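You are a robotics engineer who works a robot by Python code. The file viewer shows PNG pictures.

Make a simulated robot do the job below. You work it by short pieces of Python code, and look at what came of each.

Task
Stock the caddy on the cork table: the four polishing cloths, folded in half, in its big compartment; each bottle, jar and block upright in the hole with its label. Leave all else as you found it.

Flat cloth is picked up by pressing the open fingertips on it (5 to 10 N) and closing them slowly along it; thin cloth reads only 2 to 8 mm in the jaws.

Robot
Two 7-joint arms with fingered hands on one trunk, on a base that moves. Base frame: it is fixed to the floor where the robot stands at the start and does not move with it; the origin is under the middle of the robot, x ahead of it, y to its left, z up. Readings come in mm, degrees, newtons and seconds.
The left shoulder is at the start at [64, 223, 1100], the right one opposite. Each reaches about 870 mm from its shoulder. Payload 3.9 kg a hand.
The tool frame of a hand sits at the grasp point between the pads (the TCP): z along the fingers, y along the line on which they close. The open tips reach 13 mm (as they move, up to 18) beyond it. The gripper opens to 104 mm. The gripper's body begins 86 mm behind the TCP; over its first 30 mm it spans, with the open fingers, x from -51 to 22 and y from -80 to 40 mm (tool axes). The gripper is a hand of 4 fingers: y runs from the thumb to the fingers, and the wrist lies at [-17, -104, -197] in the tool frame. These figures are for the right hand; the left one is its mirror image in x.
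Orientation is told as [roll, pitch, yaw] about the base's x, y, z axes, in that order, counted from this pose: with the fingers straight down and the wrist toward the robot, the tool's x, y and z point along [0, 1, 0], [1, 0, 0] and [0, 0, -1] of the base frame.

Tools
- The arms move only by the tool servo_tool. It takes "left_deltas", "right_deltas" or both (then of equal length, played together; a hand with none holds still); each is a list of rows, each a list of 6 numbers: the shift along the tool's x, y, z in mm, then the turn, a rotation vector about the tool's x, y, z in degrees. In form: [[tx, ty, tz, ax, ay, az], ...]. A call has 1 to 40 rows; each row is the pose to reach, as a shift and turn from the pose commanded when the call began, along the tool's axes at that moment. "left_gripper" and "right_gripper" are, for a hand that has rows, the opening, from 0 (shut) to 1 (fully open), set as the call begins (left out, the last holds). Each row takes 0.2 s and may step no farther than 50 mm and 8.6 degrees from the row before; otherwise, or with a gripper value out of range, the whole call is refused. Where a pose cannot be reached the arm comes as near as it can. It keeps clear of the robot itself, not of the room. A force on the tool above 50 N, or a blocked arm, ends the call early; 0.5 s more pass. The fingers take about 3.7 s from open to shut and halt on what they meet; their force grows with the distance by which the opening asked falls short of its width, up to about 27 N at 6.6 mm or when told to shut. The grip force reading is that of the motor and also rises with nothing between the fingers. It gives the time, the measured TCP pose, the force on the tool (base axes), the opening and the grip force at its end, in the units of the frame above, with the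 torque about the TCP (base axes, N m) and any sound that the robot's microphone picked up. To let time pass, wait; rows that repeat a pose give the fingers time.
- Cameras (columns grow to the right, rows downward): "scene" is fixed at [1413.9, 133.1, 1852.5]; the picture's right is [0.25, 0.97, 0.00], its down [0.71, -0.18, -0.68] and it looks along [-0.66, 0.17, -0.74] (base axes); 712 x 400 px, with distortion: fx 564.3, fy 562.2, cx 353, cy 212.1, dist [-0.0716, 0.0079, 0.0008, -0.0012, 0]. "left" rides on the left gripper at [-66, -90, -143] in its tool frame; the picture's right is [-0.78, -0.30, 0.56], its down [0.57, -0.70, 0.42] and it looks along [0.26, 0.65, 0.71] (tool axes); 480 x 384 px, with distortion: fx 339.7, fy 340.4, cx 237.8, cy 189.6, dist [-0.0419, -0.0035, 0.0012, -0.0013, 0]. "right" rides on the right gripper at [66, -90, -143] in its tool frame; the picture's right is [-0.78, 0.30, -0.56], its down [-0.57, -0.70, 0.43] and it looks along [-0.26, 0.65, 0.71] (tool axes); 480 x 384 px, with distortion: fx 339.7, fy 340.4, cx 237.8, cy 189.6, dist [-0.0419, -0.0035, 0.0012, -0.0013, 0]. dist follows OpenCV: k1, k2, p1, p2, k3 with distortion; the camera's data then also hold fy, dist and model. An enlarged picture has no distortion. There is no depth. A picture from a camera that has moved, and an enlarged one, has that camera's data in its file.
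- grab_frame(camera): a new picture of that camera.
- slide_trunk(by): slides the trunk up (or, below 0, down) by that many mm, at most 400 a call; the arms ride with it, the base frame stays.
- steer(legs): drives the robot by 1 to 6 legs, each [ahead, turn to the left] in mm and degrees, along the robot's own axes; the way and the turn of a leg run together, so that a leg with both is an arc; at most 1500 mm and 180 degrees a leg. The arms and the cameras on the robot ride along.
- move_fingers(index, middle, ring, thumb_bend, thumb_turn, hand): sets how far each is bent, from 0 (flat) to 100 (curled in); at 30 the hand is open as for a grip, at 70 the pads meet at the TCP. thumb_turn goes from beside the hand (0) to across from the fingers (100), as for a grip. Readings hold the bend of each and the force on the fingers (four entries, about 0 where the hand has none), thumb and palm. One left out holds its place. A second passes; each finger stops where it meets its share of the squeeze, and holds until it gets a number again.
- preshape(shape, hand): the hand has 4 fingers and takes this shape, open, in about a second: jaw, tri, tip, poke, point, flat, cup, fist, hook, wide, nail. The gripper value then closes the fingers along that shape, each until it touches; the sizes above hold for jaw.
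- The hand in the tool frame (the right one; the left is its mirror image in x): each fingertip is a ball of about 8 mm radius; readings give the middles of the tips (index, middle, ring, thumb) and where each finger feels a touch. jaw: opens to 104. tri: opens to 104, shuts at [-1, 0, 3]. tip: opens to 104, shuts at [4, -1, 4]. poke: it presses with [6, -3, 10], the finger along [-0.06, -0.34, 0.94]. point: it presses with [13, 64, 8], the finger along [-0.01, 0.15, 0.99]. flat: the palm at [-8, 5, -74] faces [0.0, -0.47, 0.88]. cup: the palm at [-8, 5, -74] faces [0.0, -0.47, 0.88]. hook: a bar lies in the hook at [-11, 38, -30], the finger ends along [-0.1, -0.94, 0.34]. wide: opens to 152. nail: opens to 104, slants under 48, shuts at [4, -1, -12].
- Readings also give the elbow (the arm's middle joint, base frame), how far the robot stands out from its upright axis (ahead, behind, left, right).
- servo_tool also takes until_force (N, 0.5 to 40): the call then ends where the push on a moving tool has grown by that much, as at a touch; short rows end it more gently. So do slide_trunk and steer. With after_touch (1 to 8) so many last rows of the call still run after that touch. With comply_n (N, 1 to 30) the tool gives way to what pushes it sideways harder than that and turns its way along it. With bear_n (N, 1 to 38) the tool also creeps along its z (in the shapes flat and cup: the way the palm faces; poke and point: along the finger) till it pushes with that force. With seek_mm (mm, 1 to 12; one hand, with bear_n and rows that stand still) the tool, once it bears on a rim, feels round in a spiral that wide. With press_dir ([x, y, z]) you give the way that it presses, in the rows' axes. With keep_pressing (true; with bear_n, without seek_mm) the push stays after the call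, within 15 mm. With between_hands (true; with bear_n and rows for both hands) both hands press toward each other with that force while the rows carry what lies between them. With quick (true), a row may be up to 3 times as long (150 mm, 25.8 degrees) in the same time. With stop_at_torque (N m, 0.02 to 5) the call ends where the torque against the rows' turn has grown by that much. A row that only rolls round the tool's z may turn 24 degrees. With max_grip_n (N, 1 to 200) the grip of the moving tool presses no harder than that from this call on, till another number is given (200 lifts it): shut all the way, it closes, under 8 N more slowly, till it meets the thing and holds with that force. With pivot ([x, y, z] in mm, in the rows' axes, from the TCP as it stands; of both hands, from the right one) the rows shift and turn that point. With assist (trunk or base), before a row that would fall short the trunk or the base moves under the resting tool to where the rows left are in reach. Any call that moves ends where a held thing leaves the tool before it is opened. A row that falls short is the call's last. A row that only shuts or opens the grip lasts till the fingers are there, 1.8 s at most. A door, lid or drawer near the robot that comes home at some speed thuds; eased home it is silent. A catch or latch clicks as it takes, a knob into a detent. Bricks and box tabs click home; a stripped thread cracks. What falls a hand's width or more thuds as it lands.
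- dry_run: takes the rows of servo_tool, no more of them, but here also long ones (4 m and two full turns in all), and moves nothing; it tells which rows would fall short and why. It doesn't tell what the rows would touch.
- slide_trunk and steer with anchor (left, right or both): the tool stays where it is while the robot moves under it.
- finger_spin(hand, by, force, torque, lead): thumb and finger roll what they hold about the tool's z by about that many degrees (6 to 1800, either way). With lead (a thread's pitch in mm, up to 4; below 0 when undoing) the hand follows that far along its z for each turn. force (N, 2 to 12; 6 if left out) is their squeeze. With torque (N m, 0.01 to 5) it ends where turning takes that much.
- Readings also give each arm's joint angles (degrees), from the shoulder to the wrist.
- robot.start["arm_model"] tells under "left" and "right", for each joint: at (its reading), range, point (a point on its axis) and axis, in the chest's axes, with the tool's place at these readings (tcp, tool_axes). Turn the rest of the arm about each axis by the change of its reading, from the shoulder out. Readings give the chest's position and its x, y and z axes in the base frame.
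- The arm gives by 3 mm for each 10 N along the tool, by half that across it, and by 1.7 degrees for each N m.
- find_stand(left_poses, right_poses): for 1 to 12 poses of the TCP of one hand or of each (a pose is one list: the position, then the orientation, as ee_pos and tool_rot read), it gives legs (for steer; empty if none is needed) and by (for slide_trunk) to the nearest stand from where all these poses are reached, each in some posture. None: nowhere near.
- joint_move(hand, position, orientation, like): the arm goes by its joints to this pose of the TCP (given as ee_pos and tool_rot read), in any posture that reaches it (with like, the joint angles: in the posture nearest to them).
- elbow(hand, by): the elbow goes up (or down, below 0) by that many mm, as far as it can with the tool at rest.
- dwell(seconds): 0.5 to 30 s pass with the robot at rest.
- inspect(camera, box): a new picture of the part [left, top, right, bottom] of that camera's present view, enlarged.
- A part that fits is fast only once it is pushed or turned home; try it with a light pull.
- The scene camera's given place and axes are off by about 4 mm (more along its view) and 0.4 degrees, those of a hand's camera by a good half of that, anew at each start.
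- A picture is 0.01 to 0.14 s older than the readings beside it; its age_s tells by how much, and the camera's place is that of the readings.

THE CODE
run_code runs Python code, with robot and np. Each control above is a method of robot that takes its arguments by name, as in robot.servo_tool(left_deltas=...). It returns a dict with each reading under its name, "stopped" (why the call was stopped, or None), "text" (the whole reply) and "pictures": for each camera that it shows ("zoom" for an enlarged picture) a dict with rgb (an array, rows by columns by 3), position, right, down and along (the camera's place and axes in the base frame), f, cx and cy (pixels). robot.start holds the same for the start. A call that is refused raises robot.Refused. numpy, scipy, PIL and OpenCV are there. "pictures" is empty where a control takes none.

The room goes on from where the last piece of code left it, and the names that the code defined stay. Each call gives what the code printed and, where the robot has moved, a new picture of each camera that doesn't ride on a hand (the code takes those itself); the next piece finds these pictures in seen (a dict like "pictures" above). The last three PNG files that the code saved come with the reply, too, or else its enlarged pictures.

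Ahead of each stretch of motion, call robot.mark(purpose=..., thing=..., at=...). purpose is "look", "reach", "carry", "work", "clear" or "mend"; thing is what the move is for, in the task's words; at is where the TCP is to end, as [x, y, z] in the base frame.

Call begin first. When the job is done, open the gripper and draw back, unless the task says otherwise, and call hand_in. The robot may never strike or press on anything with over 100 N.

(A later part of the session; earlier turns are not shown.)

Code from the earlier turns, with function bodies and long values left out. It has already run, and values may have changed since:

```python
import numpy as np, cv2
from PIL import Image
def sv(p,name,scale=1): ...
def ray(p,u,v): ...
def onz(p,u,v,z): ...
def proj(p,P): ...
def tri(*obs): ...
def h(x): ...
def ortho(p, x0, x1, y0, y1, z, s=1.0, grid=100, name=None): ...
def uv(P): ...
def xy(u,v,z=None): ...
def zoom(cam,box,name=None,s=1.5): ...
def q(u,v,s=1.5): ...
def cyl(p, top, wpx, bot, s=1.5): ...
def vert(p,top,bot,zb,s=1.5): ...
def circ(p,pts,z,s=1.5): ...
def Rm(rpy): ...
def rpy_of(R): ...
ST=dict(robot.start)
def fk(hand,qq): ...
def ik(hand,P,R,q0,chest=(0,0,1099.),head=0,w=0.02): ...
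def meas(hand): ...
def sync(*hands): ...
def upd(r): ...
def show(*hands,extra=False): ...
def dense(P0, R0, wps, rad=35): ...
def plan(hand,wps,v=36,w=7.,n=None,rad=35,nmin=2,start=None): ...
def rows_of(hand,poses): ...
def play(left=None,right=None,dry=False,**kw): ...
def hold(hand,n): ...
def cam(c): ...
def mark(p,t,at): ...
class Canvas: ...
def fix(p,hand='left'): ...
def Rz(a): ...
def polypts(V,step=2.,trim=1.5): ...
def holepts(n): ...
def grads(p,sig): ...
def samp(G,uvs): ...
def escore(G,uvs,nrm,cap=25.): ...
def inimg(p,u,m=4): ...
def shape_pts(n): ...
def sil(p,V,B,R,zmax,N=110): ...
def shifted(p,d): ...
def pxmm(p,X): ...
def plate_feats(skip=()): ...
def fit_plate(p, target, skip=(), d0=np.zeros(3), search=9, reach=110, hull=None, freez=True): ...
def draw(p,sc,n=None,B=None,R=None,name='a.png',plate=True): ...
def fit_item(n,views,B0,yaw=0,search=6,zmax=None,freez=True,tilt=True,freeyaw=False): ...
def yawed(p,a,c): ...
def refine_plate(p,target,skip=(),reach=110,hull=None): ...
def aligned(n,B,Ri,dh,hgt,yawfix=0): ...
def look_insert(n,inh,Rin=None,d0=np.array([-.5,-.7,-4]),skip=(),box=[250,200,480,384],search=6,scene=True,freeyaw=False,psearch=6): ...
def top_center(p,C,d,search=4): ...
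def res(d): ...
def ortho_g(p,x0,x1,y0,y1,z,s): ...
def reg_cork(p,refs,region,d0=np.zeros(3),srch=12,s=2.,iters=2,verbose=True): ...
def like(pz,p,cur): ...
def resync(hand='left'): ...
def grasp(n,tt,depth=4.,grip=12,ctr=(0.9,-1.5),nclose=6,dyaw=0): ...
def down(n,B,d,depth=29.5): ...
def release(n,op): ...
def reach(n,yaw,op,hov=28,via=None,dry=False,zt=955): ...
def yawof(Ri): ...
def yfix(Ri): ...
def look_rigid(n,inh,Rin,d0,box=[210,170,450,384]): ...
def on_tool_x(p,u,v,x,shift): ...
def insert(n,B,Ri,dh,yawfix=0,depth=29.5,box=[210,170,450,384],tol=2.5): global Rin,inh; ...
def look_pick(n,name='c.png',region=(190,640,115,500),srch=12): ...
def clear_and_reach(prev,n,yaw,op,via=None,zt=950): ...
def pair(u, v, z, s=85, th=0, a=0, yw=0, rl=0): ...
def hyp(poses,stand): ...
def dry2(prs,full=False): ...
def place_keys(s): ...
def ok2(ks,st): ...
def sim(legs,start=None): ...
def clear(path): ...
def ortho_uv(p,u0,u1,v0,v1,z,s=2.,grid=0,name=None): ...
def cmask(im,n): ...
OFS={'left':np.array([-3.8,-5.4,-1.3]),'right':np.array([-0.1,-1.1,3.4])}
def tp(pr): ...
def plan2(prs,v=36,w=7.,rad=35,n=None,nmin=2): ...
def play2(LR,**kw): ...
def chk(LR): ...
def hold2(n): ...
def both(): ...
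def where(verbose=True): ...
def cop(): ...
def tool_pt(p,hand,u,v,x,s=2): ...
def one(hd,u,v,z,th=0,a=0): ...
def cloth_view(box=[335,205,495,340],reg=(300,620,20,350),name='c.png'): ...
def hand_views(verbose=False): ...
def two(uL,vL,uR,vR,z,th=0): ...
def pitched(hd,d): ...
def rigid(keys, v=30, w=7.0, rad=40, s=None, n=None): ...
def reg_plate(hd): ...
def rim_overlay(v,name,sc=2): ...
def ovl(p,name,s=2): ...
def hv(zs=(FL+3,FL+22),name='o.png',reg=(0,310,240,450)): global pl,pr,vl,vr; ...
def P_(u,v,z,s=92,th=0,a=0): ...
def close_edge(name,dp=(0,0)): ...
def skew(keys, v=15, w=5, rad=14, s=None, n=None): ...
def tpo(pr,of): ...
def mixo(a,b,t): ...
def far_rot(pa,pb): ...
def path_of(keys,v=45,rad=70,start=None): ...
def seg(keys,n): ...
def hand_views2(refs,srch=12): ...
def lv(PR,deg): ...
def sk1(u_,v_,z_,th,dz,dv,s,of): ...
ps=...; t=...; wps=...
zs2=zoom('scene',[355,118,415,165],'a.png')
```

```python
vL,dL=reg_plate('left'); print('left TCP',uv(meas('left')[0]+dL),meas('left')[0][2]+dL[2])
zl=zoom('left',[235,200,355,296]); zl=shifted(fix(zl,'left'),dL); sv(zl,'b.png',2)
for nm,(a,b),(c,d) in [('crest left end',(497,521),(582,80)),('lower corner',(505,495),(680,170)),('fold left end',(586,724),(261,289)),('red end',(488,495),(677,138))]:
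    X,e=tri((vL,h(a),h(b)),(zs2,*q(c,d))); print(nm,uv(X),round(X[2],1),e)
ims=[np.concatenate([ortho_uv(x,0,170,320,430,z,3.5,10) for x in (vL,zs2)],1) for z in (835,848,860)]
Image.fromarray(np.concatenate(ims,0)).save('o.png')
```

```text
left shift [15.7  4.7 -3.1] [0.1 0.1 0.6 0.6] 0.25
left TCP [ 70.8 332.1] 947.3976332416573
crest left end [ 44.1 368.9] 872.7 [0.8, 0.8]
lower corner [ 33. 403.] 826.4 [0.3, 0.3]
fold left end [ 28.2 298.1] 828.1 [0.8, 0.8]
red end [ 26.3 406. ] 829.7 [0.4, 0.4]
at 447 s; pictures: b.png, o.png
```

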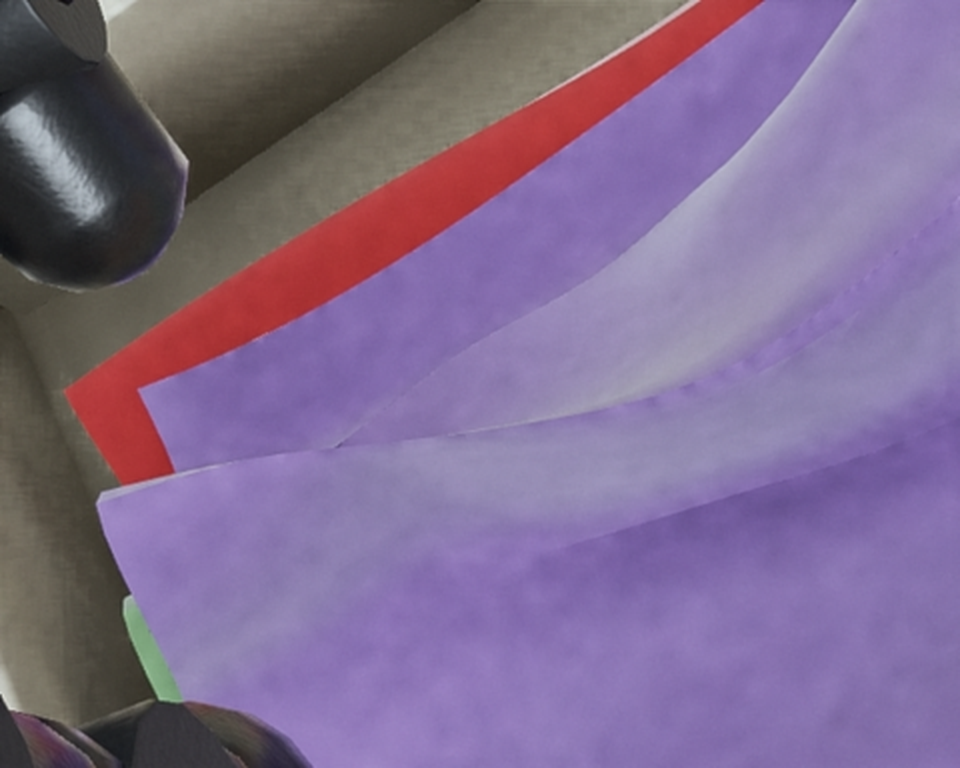

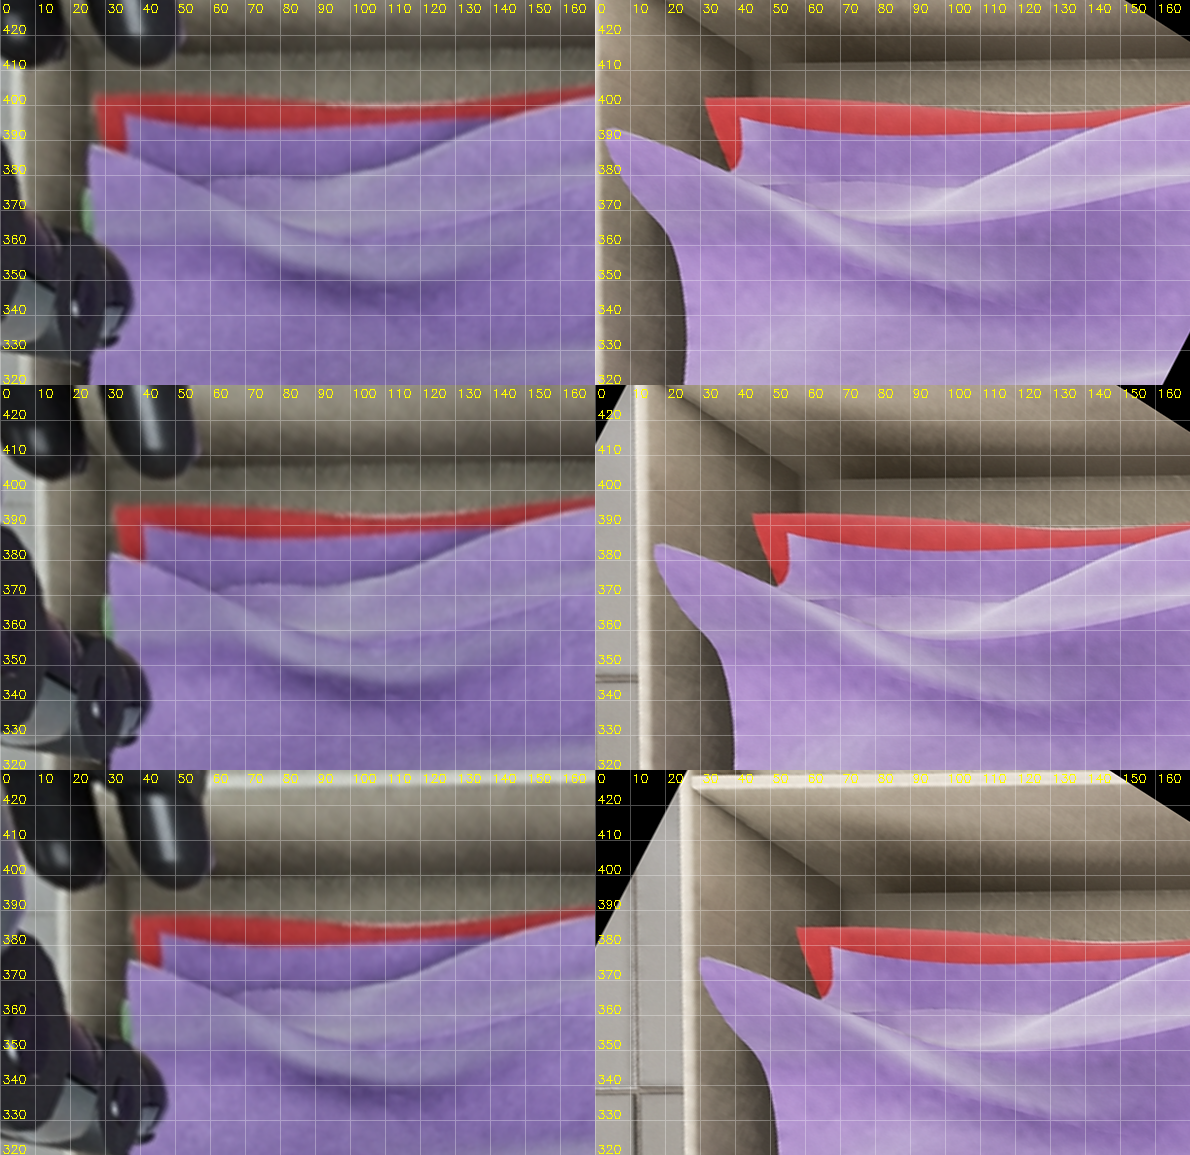

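```python
OFS['left']=np.array([-14.,-4.7,4.]); sync('left')
mark('mend','purple polishing cloth',one('left',48,366,860)[0])
ps=plan('left',[lv(one('left',49,364,905,0),1.2),lv(one('left',48,366,884,0),1.2)],v=14,rad=12); t=play(left=ps,dry=True); assert t.startswith('every row'),t
r=play(left=ps); show('left')
pl=cam('left'); sv(pl,'l.png',2); zs2=zoom('scene',[355,110,415,157],'a.png')
vL,dL=reg_plate('left'); print('left TCP',uv(meas('left')[0]+dL),meas('left')[0][2]+dL[2])
```

```text
t 448.9 stopped: None
  left [230.1, 526.4, 887.5] [1.5, 0.3, 103.1] F [0.0, 0.2, 0.3] gap 30.9 grip 0.0 | cmd [230.1 526.7 888. ] [  1.2   0.  103.3]
    tips [[-8.7, 23.2, 3.8], [10.8, 23.0, 4.8], [30.3, -7.1, -54.9], [-0.2, -23.8, 3.2]] ff [0.0, 0.1, 0.0, 0.0, 0.1, 0.1] 
    q [35.8, 82.0, -75.7, 97.0, 31.5, -23.6, 67.1] elbow [238.9, 129.0, 1277.2]
left shift [14.2  3.4 -2.9] [-0.8  1.7 -1.1  1. ] 0.24
left TCP [ 47.8 364.3] 884.6443951042129
at 449 s; pictures: scene, l.png, a.png
```

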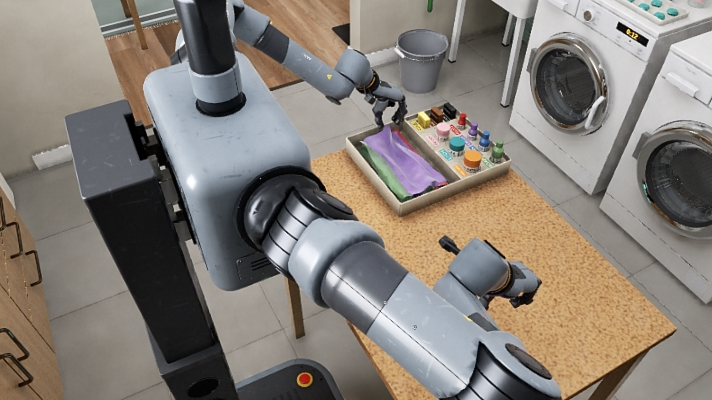

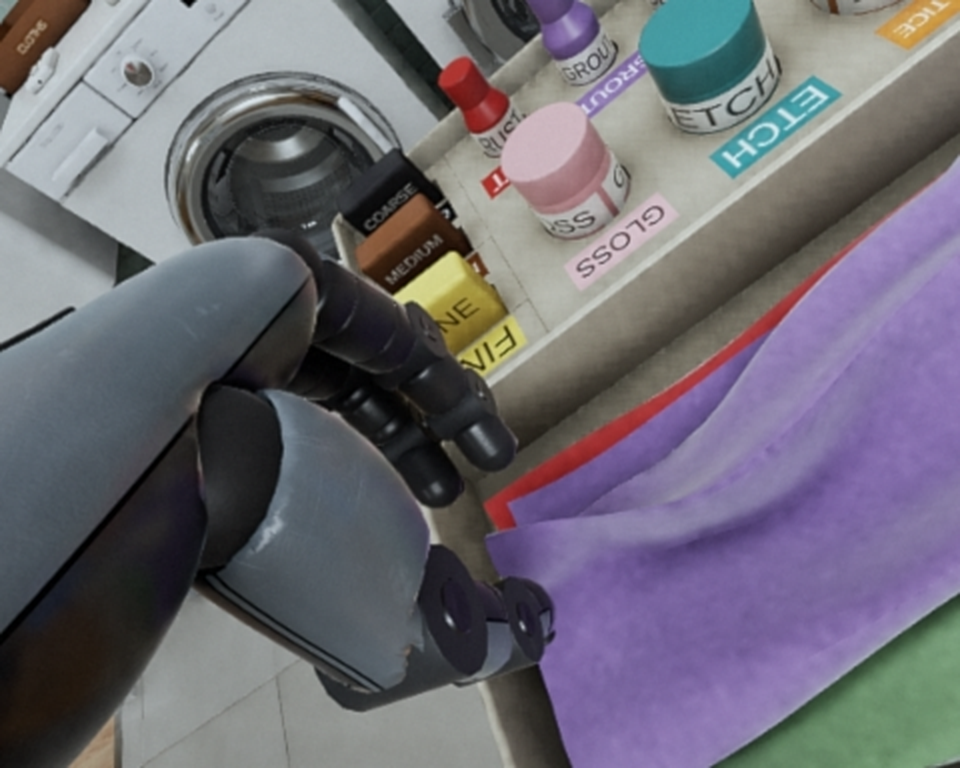

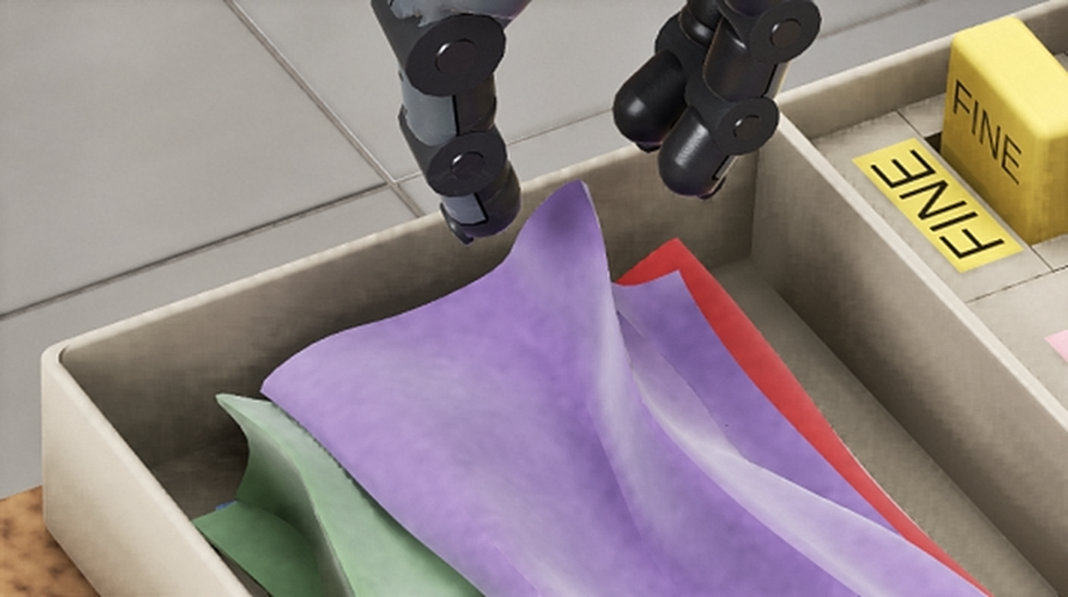

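```python
P,R=meas('left'); tips=np.array(ST['left_fingertips'])
pt=fix(pl,'left'); vv=shifted(pt,-OFS['left'])
for nm,t_,(c,d) in (('index',tips[0],(690,163)),('middle',tips[1],(643,112)),('thumb',tips[3],(491,200))):
    Q=P+R@t_-OFS['left']; print(nm,'model',uv(Q),round(Q[2],1),'scene at that z',uv(onz(zs2,*q(c,d),Q[2])))
for v_ in (vv,vL):
    X,e=tri((v_,h(485),h(537)),(zs2,*q(582,181))); print('crest end',uv(X),round(X[2],1),e)
ims=[np.concatenate([ortho_uv(x,0,170,330,420,z,3.5,10) for x in (vv,zs2)],1) for z in (836,850,862)]
Image.fromarray(np.concatenate(ims,0)).save('o.png')
```

```text
index model [ 56.6 388.8] 879.4 scene at that z [ 56.9 387.6]
middle model [ 37.1 388.7] 878.9 scene at that z [ 36.1 387.9]
thumb model [ 47.9 341.9] 880.4 scene at that z [ 49.1 341.9]
crest end [ 39.8 371.2] 868.7 [0.5, 0.5]
crest end [ 43.9 368.5] 872.4 [0.3, 0.3]
at 449 s; pictures: o.png
```

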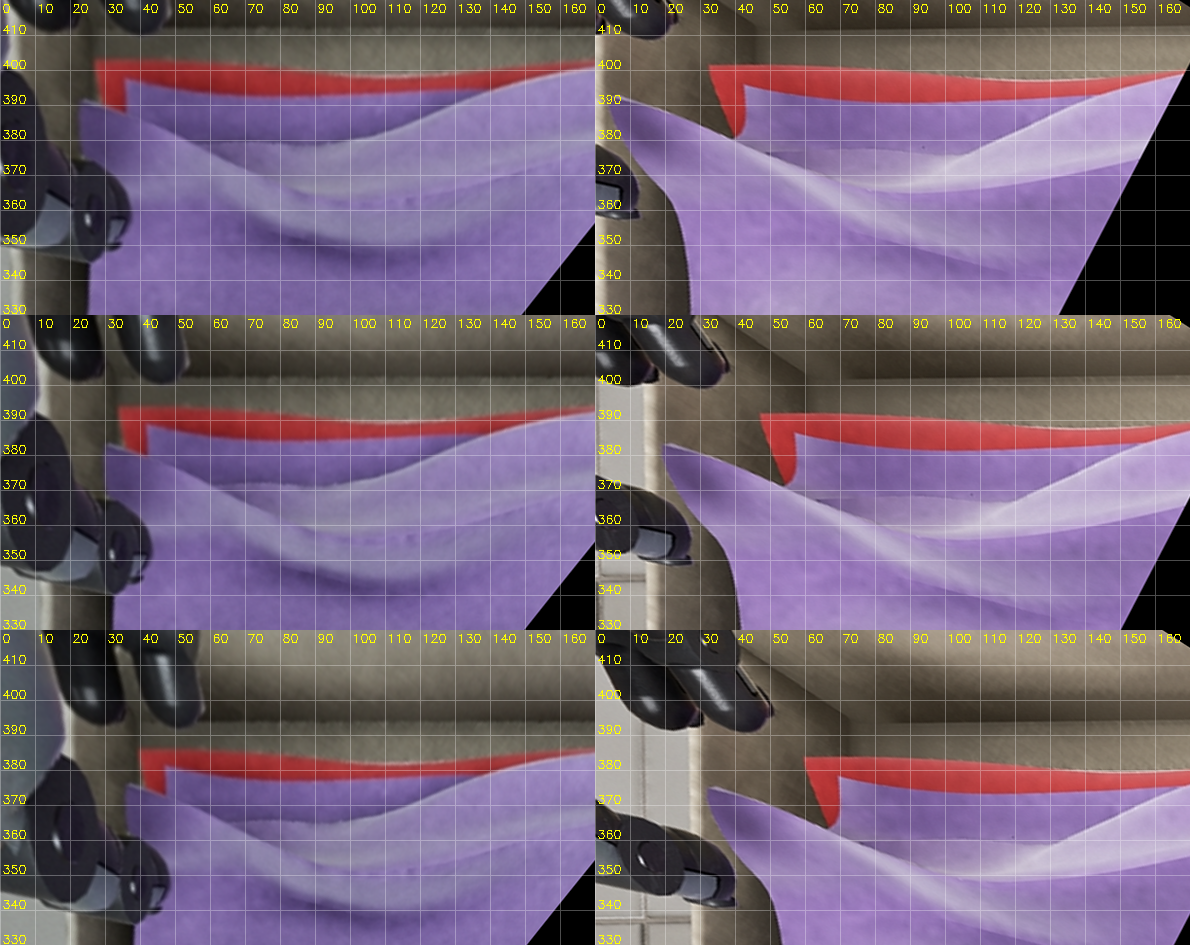

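```python
ps=plan('left',[lv(one('left',46,367,861,0),1.2)],n=5); 
r=play(left=ps); r=play(left=hold('left',6),left_gripper=0.0); show('left')
sv(cam('left'),'l.png',2); zs2=zoom('scene',[355,110,415,157],'a.png')
```

```text
t 453.3 stopped: None
  left [227.4, 527.4, 864.9] [1.6, 0.2, 103.0] F [0.1, 0.4, 0.2] gap 0.0 grip 27.4 | cmd [227.9 527.2 865. ] [  1.2   0.  103.3]
    tips [[-6.8, 5.2, 4.6], [10.9, 4.6, 3.3], [30.0, -5.3, -63.5], [0.3, -8.2, 3.8]] ff [0.0, 0.1, 0.0, 0.0, 0.0, 0.0] 
    q [35.4, 78.9, -77.2, 92.7, 28.2, -21.5, 69.4] elbow [241.9, 135.9, 1262.0]
at 453 s; pictures: scene, l.png, a.png
```

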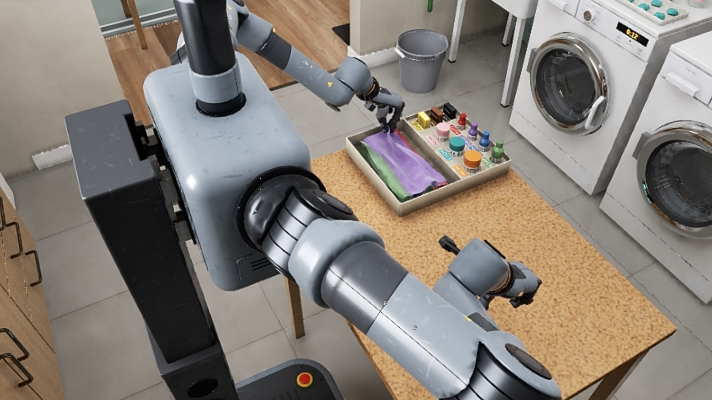

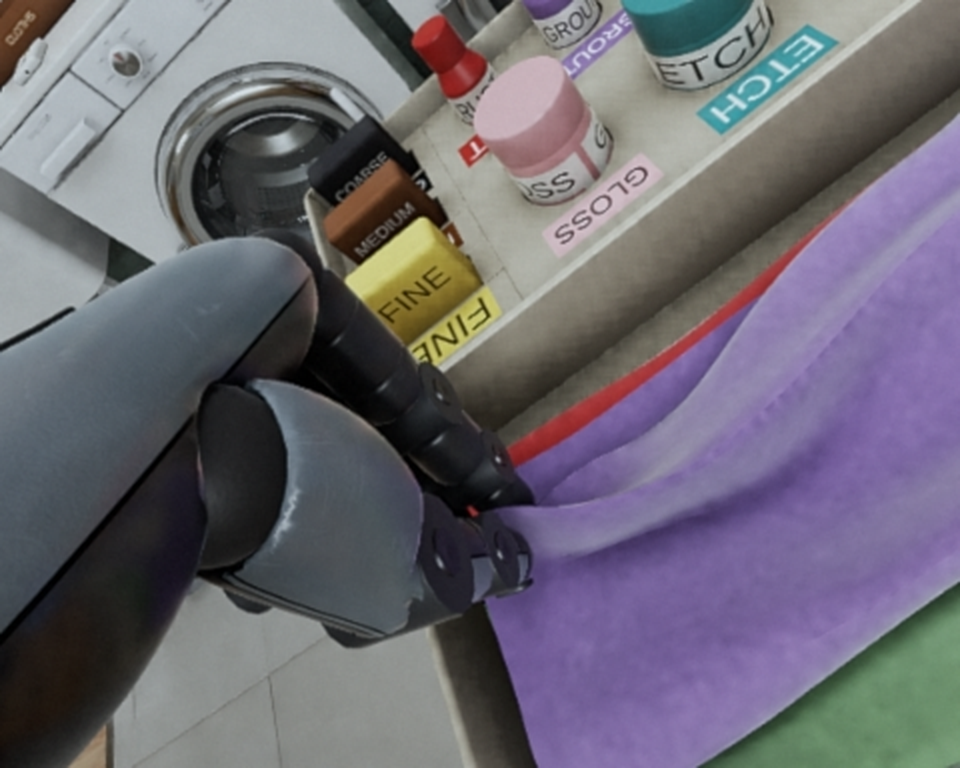

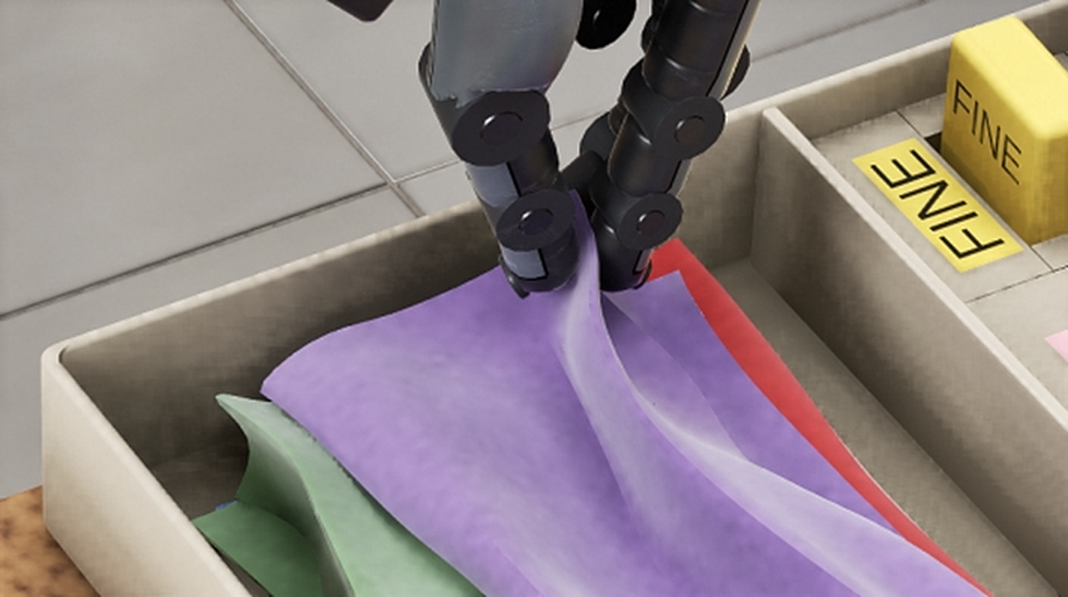

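```python
ps=plan('left',[lv(one('left',44,371,877,12),1.2),lv(one('left',42,379,876,28),1.2)],v=8,w=5,rad=6); t=play(left=ps,dry=True); assert t.startswith('every row'),t
r=play(left=ps); show('left')
sv(cam('left'),'l.png',2); zs2=zoom('scene',[355,110,415,157],'a.png')
```

```text
t 456.1 stopped: None
  left [221.8, 538.5, 880.9] [1.4, -27.6, 102.5] F [0.6, -0.2, 0.9] gap 0.0 grip 27.3 | cmd [221.3 538.  880. ] [  1.4 -28.  102.7]
    tips [[-6.8, 5.2, 4.6], [11.2, 3.7, 3.7], [30.0, -5.3, -63.5], [0.3, -8.2, 3.8]] ff [0.1, 0.0, 0.0, 0.0, 0.0, 0.0] 
    q [-6.7, 49.0, -18.3, 83.0, -34.6, -5.9, 84.2] elbow [319.9, 36.0, 1112.3]
at 456 s; pictures: scene, l.png, a.png
```

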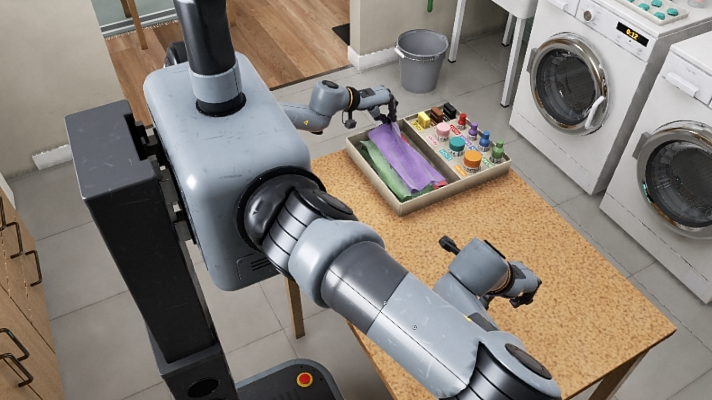

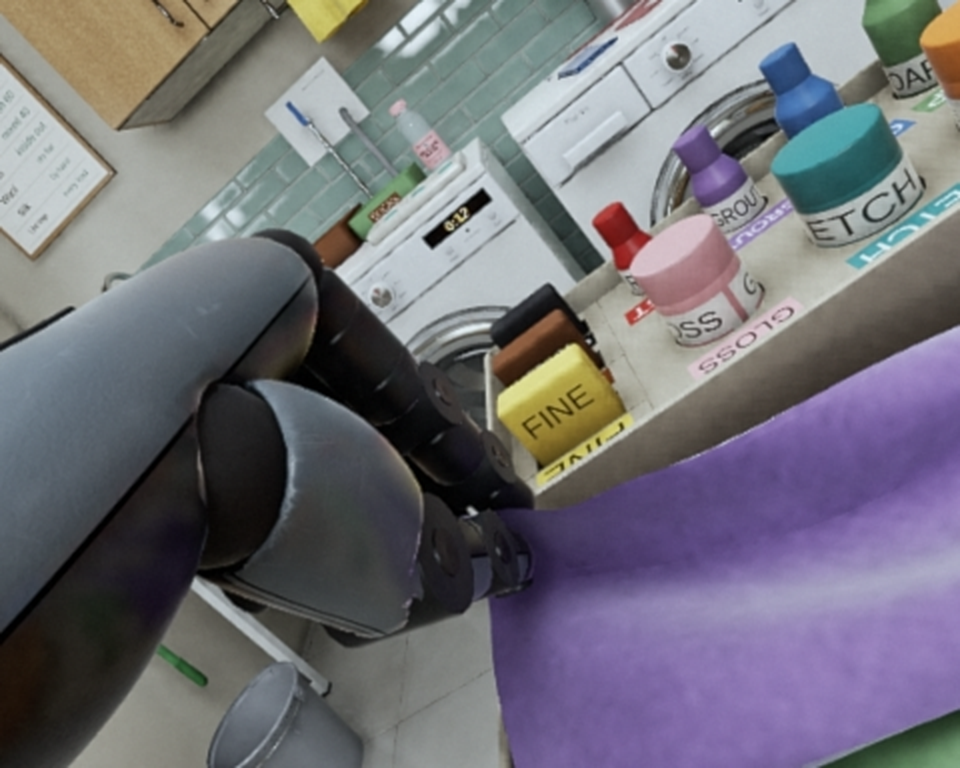

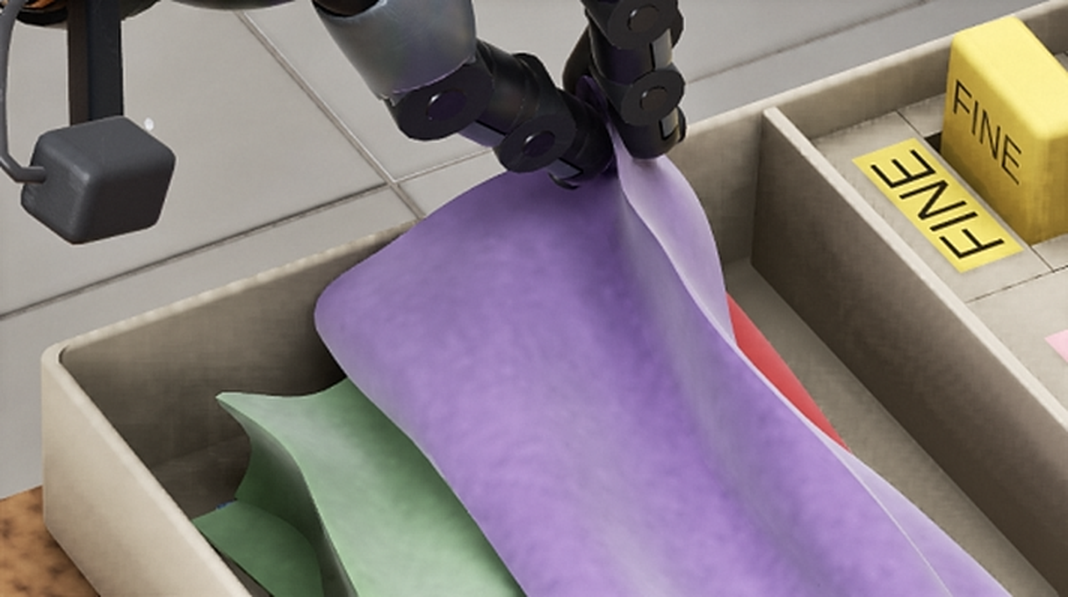

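```python
P,R=meas('left'); tips=np.array(ST['left_fingertips'])
vL,dL=reg_plate('left'); print('left TCP',uv(P+dL),P[2]+dL[2])
for nm,t_,(c,d) in (('index',tips[0],(650,128)),('thumb',tips[3],(590,152))):
    Q=P+R@t_+dL; print(nm,'model',uv(Q),round(Q[2],1),'scene at that z',uv(onz(zs2,*q(c,d),Q[2])))
for z in (840,850,860): print(z,'fold end',uv(onz(zs2,*q(315,310),z)),'tail',uv(onz(zs2,*q(690,190),z)),uv(onz(zs2,*q(722,270),z)))
```

```text
left shift [  7.6 -11.5   7.3] [-0.7  1.1 -1.1  1. ] 0.22
left TCP [ 32.7 365.1] 888.1815635710875
index model [ 39.4 371.8] 886.4 scene at that z [ 49.8 381.2]
thumb model [ 32.2 359.6] 881.0 scene at that z [ 45.3 369. ]
840 fold end [ 21.4 314.3] tail [ 23.4 410.1] [ 51.2 401.9]
850 fold end [ 32.  308.3] tail [ 33.9 403.1] [ 61.6 395.1]
860 fold end [ 42.6 302.3] tail [ 44.5 396.2] [ 71.9 388.2]
at 456 s; pictures: none, as the robot has not moved
```

```python
ps=plan('left',[lv(one('left',49,377,861,28),1.2)],n=5); r=play(left=ps); show('left')
mark('clear','purple polishing cloth',one('left',60,360,935,10)[0])
ps=plan('left',[lv(one('left',49,383,868,27),1.2)],n=5); r=play(left=ps,left_gripper=0.22)
if not r['stopped']:
    ps=plan('left',[lv(one('left',50,382,895,24),1.2),lv(one('left',56,365,935,14),1.0)],v=14,w=5,rad=15); r=play(left=ps)
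show('left')
sv(cam('left'),'l.png',2); zs2=zoom('scene',[355,110,415,157],'a.png'); zs=zoom('scene',[335,110,455,220],'c.png')
```

```text
t 458.0 stopped: None
  left [228.1, 537.2, 865.5] [1.4, -27.6, 102.4] F [0.6, 0.1, 1.0] gap 0.0 grip 27.2 | cmd [228.6 537.7 865. ] [  1.4 -28.  102.7]
    tips [[-6.8, 5.2, 4.6], [11.2, 3.7, 3.7], [30.0, -5.3, -63.5], [0.3, -8.2, 3.8]] ff [0.0, 0.1, 0.1, 0.0, 0.0, 0.0] 
    q [-6.9, 45.0, -16.9, 81.0, -36.5, -4.7, 82.2] elbow [334.0, 36.9, 1099.0]
t 461.6 stopped: None
  left [238.7, 527.4, 939.5] [1.1, -13.7, 102.9] F [0.5, 0.3, 0.4] gap 24.4 grip 0.1 | cmd [238.1 527.6 939. ] [  1.  -14.  103.1]
    tips [[-7.9, 19.0, 4.0], [11.6, 19.8, 4.1], [30.0, -6.7, -53.6], [-0.7, -21.6, 2.2]] ff [0.0, 0.0, 0.0, 0.0, 0.1, 0.1] 
    q [11.5, 84.5, -50.1, 102.9, -0.1, -20.9, 88.7] elbow [238.9, 72.0, 1267.0]
at 462 s; pictures: scene, l.png, a.png, c.png
```

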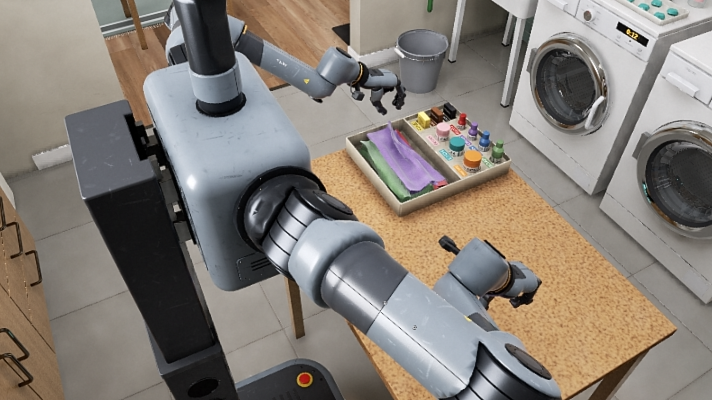

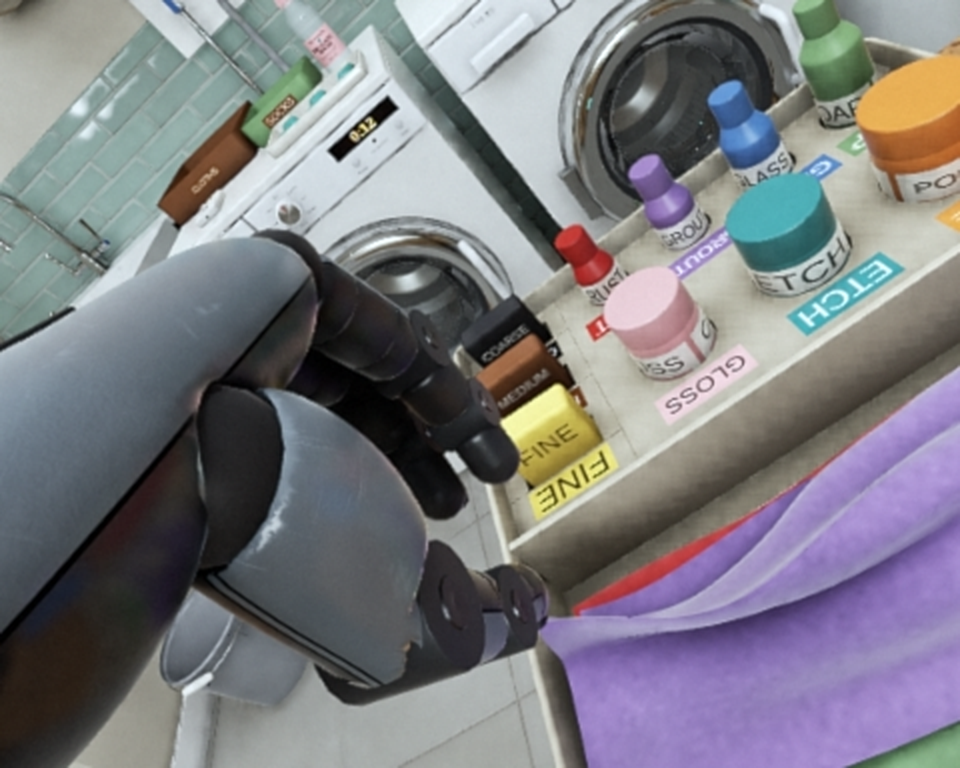

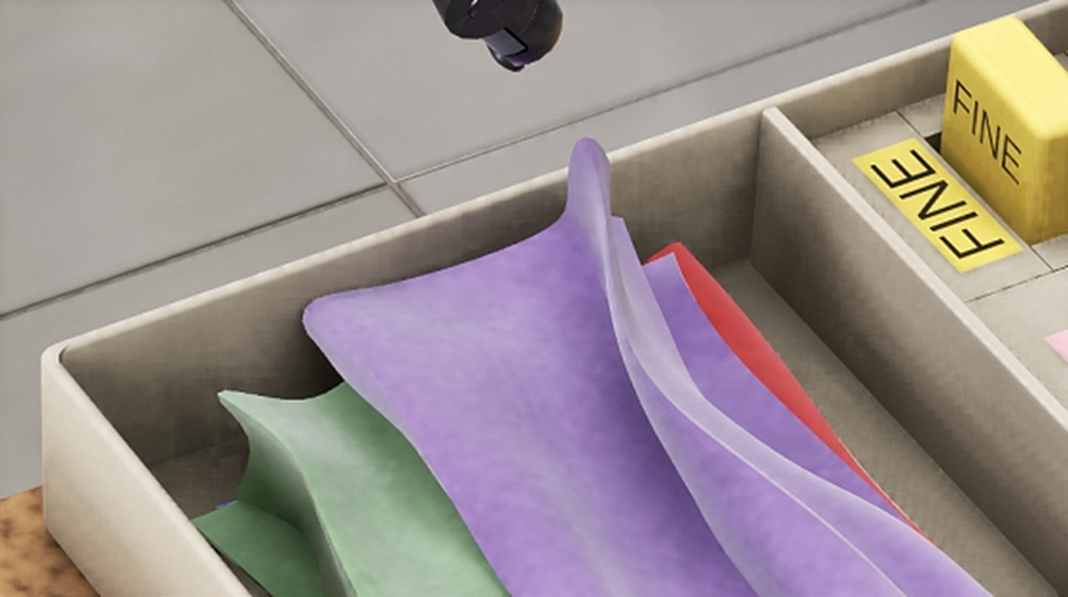

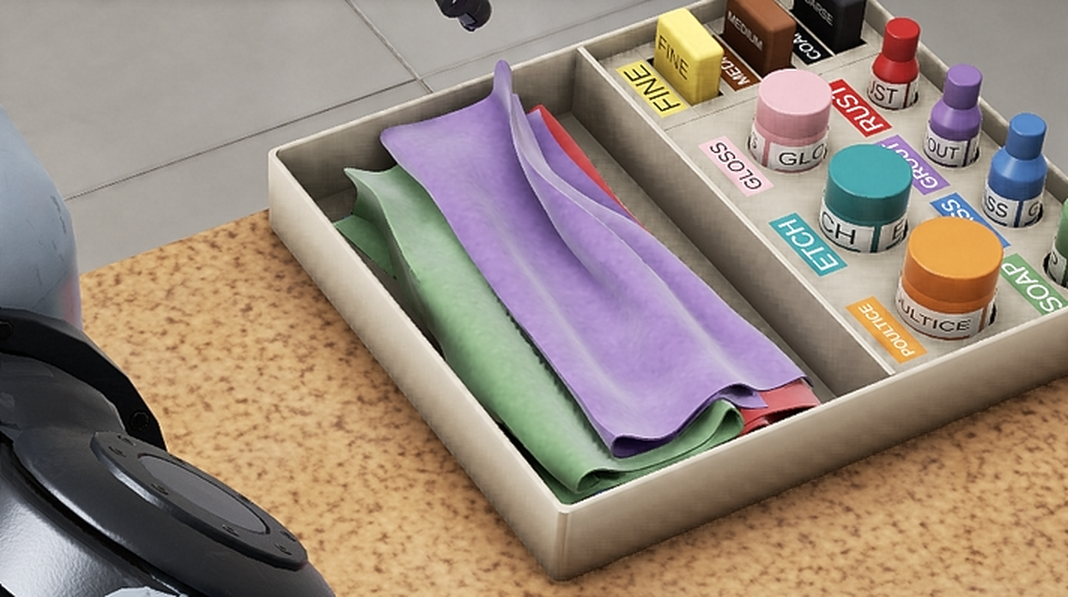

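```python
pl=cam('left'); vL,dL=reg_plate('left'); P,R=meas('left'); print('left TCP',uv(P+dL),P[2]+dL[2])
zl=zoom('left',[255,240,435,384]); zl=shifted(fix(zl,'left'),dL); sv(zl,'b.png',2)
for nm,(a,b),(c,d) in [('crest left end',(543,620),(587,140)),('red end',(573,610),(678,243))]:
    X,e=tri((vL,h(a),h(b)),(zs2,*q(c,d))); print(nm,uv(X),round(X[2],1),e)
ims=[np.concatenate([ortho_uv(x,0,300,270,440,z,2,25) for x in (vL,zs)],1) for z in (830,845,860)]
Image.fromarray(np.concatenate(ims,0)).save('o.png')
zoom('scene',[400,170,445,205],'c.png')
```

```text
left shift [12.6  2.7 -0.2] [-1.3  1.9 -1.8  1.5] 0.25
left TCP [ 54.7 363. ] 939.3084425433702
crest left end [ 36.5 373.5] 876.7 [0.1, 0.1]
red end [ 24.7 406.6] 826.6 [0.4, 0.4]
at 462 s; pictures: b.png, o.png, c.png
```

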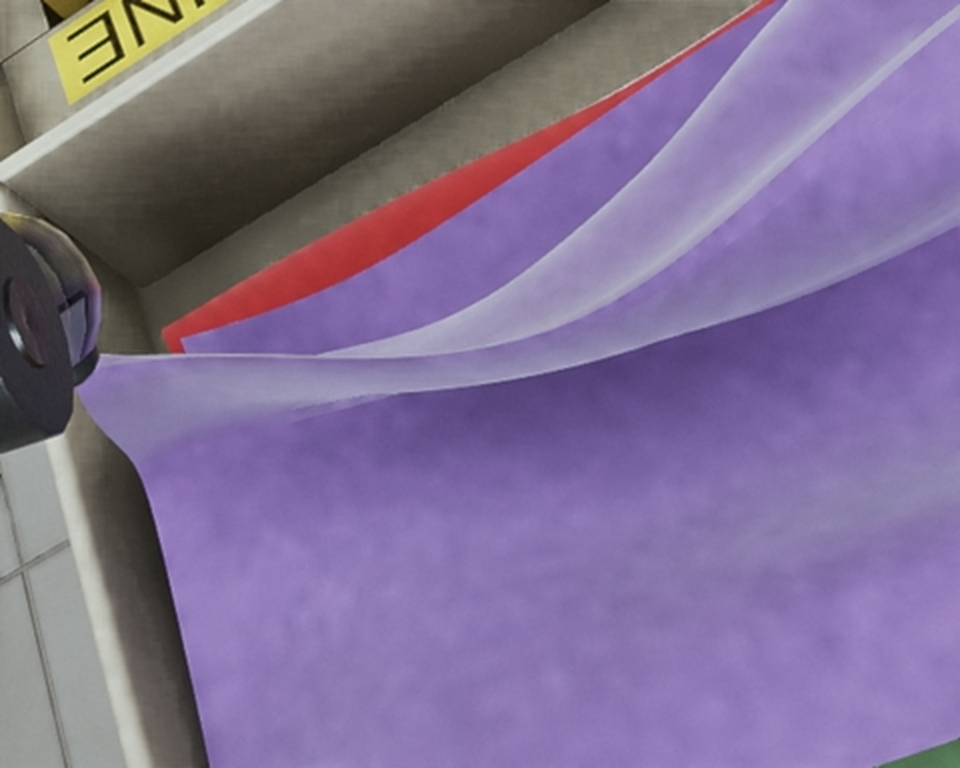

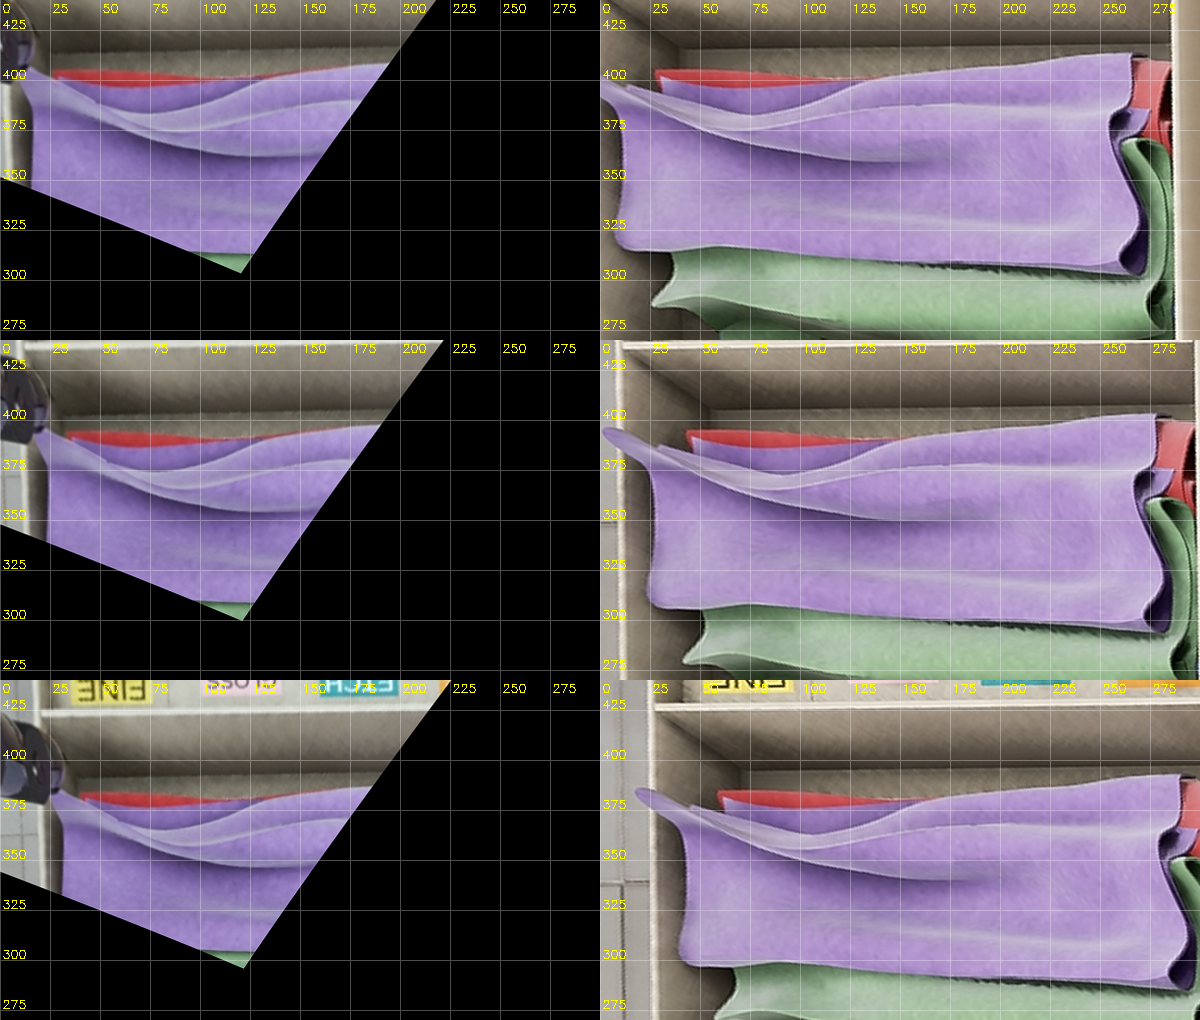

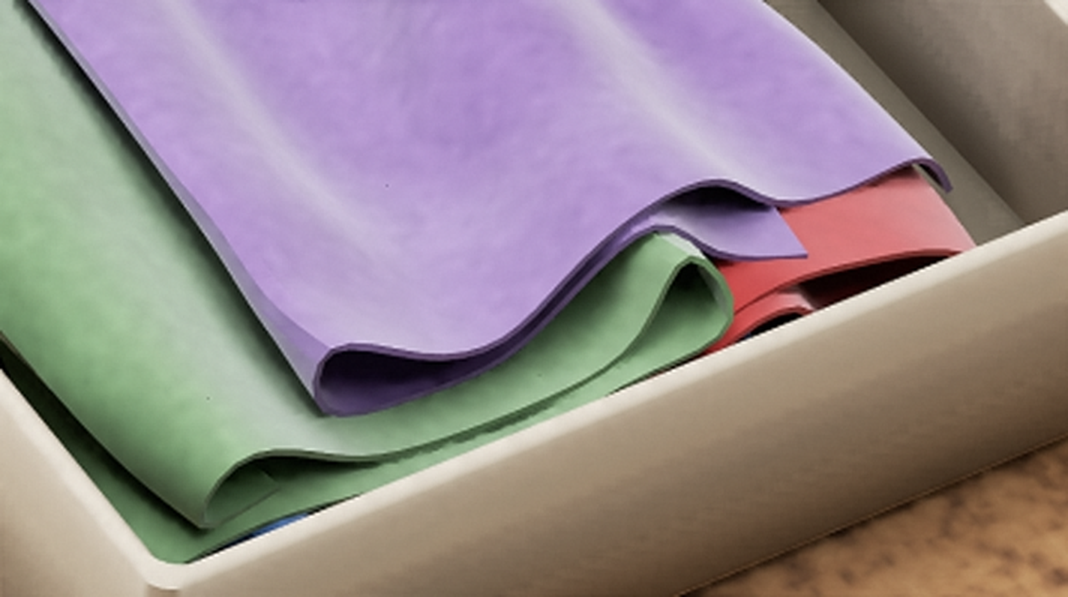

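```python
def ft(u,v,z,th=-18):
    # pose that puts the middle between the two open fingertips at (u,v,z)
    P,R=lv(one('left',u,v,z,th),1.2); return (P-R@np.array([0,59,3.5]),R)
mark('mend','purple polishing cloth',ft(50,410,828)[0])
ps=plan('left',[lv(one('left',52,345,932,-6),1.2),ft(50,388,884)],n=14,rad=20); t=play(left=ps,dry=True); assert t.startswith('every row'),t
r=play(left=ps,left_gripper=1.0); show('left')
pl=cam('left'); sv(pl,'l.png',2); zs2=zoom('scene',[355,110,415,157],'a.png')
```

```text
t 464.9 stopped: None
  left [239.5, 495.0, 910.0] [1.4, 18.2, 103.5] F [-0.3, 0.9, 0.4] gap 102.0 grip 0.1 | cmd [240.1 495.1 909.6] [  1.3  18.  103.7]
    tips [[-12.4, 56.5, 3.3], [11.1, 59.0, 4.4], [30.0, -6.7, -53.6], [0.0, -61.0, 1.7]] ff [0.0, 0.0, 0.1, 0.0, 0.1, 0.0] 
    q [47.6, 83.7, -78.3, 100.1, 68.9, -42.1, 39.3] elbow [240.0, 149.1, 1303.9]
at 465 s; pictures: scene, l.png, a.png
```

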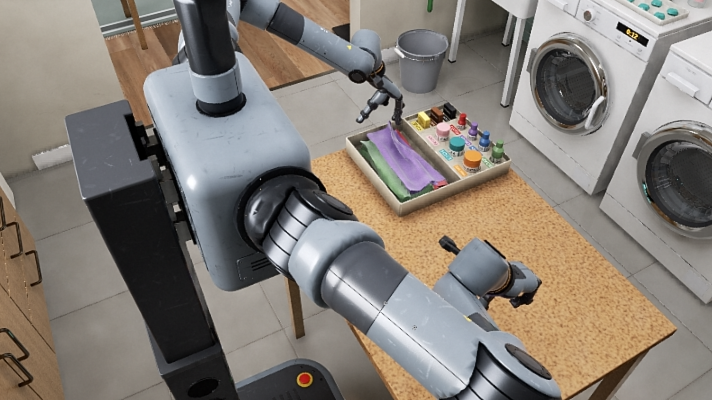

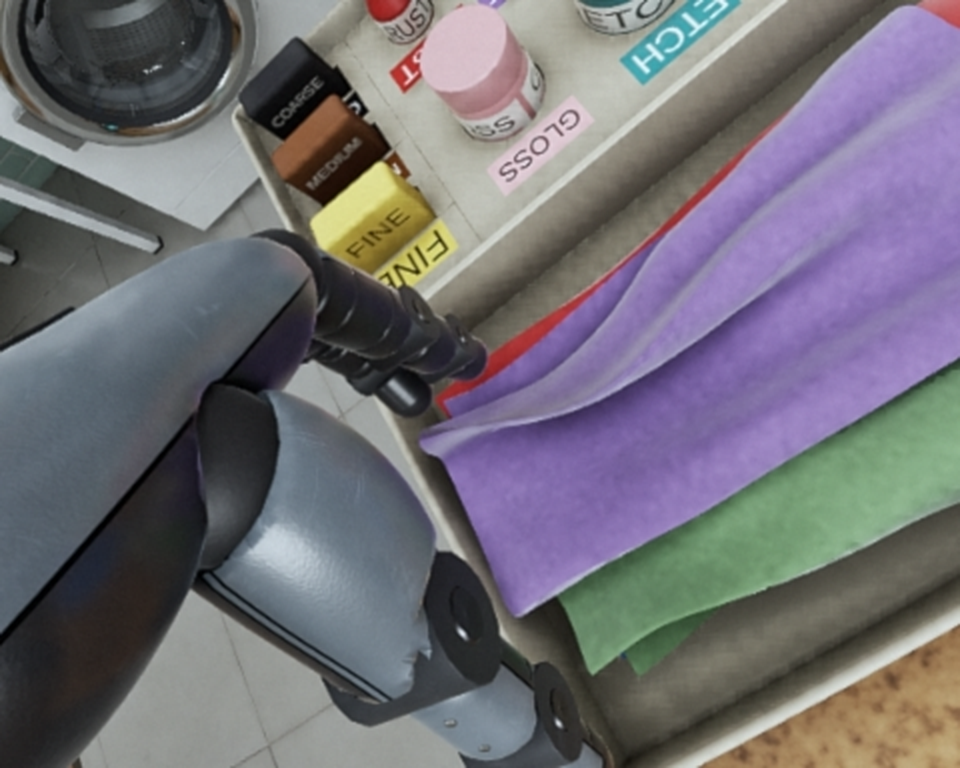

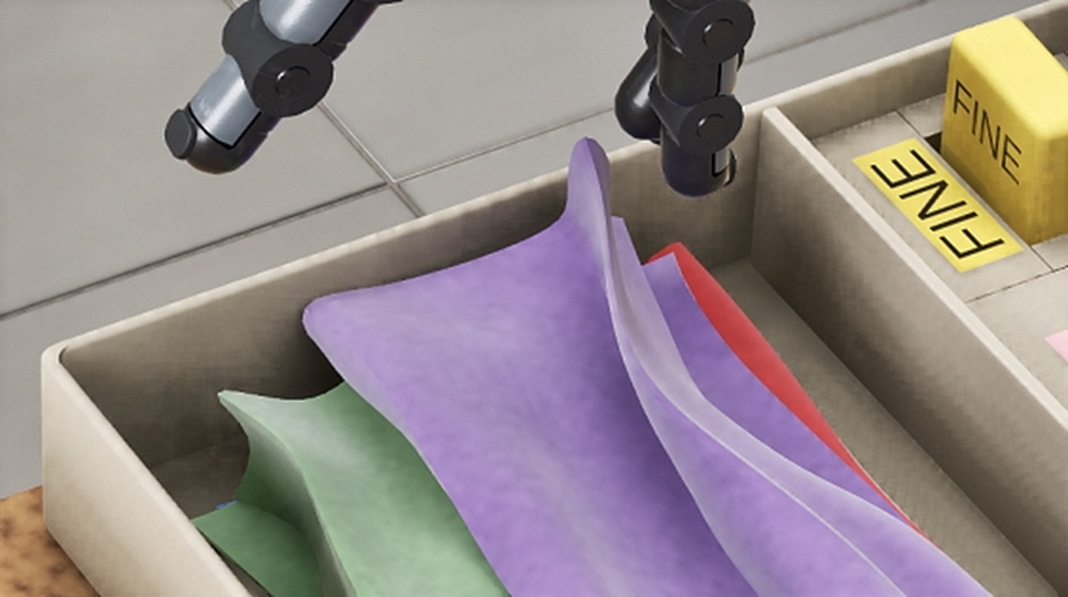

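```python
ps=plan('left',[ft(50,380,866),ft(50,374,850),ft(50,375,835)],v=8,rad=8)
r=play(left=ps); show('left')
pl=cam('left'); sv(pl,'l.png',2); zs2=zoom('scene',[355,110,415,157],'a.png')
```

```text
t 467.2 stopped: None
  left [242.3, 481.9, 860.9] [1.6, 18.2, 103.4] F [-0.5, 0.5, 0.5] gap 102.0 grip 0.1 | cmd [243.1 482.5 860.6] [  1.3  18.  103.7]
    tips [[-12.4, 56.5, 3.3], [11.1, 59.0, 4.4], [30.0, -6.7, -53.6], [0.0, -61.0, 1.7]] ff [0.0, 0.0, 0.0, 0.0, 0.0, 0.1] 
    q [43.0, 79.8, -79.6, 96.7, 62.9, -37.6, 42.5] elbow [242.0, 151.9, 1279.9]
at 467 s; pictures: scene, l.png, a.png
```

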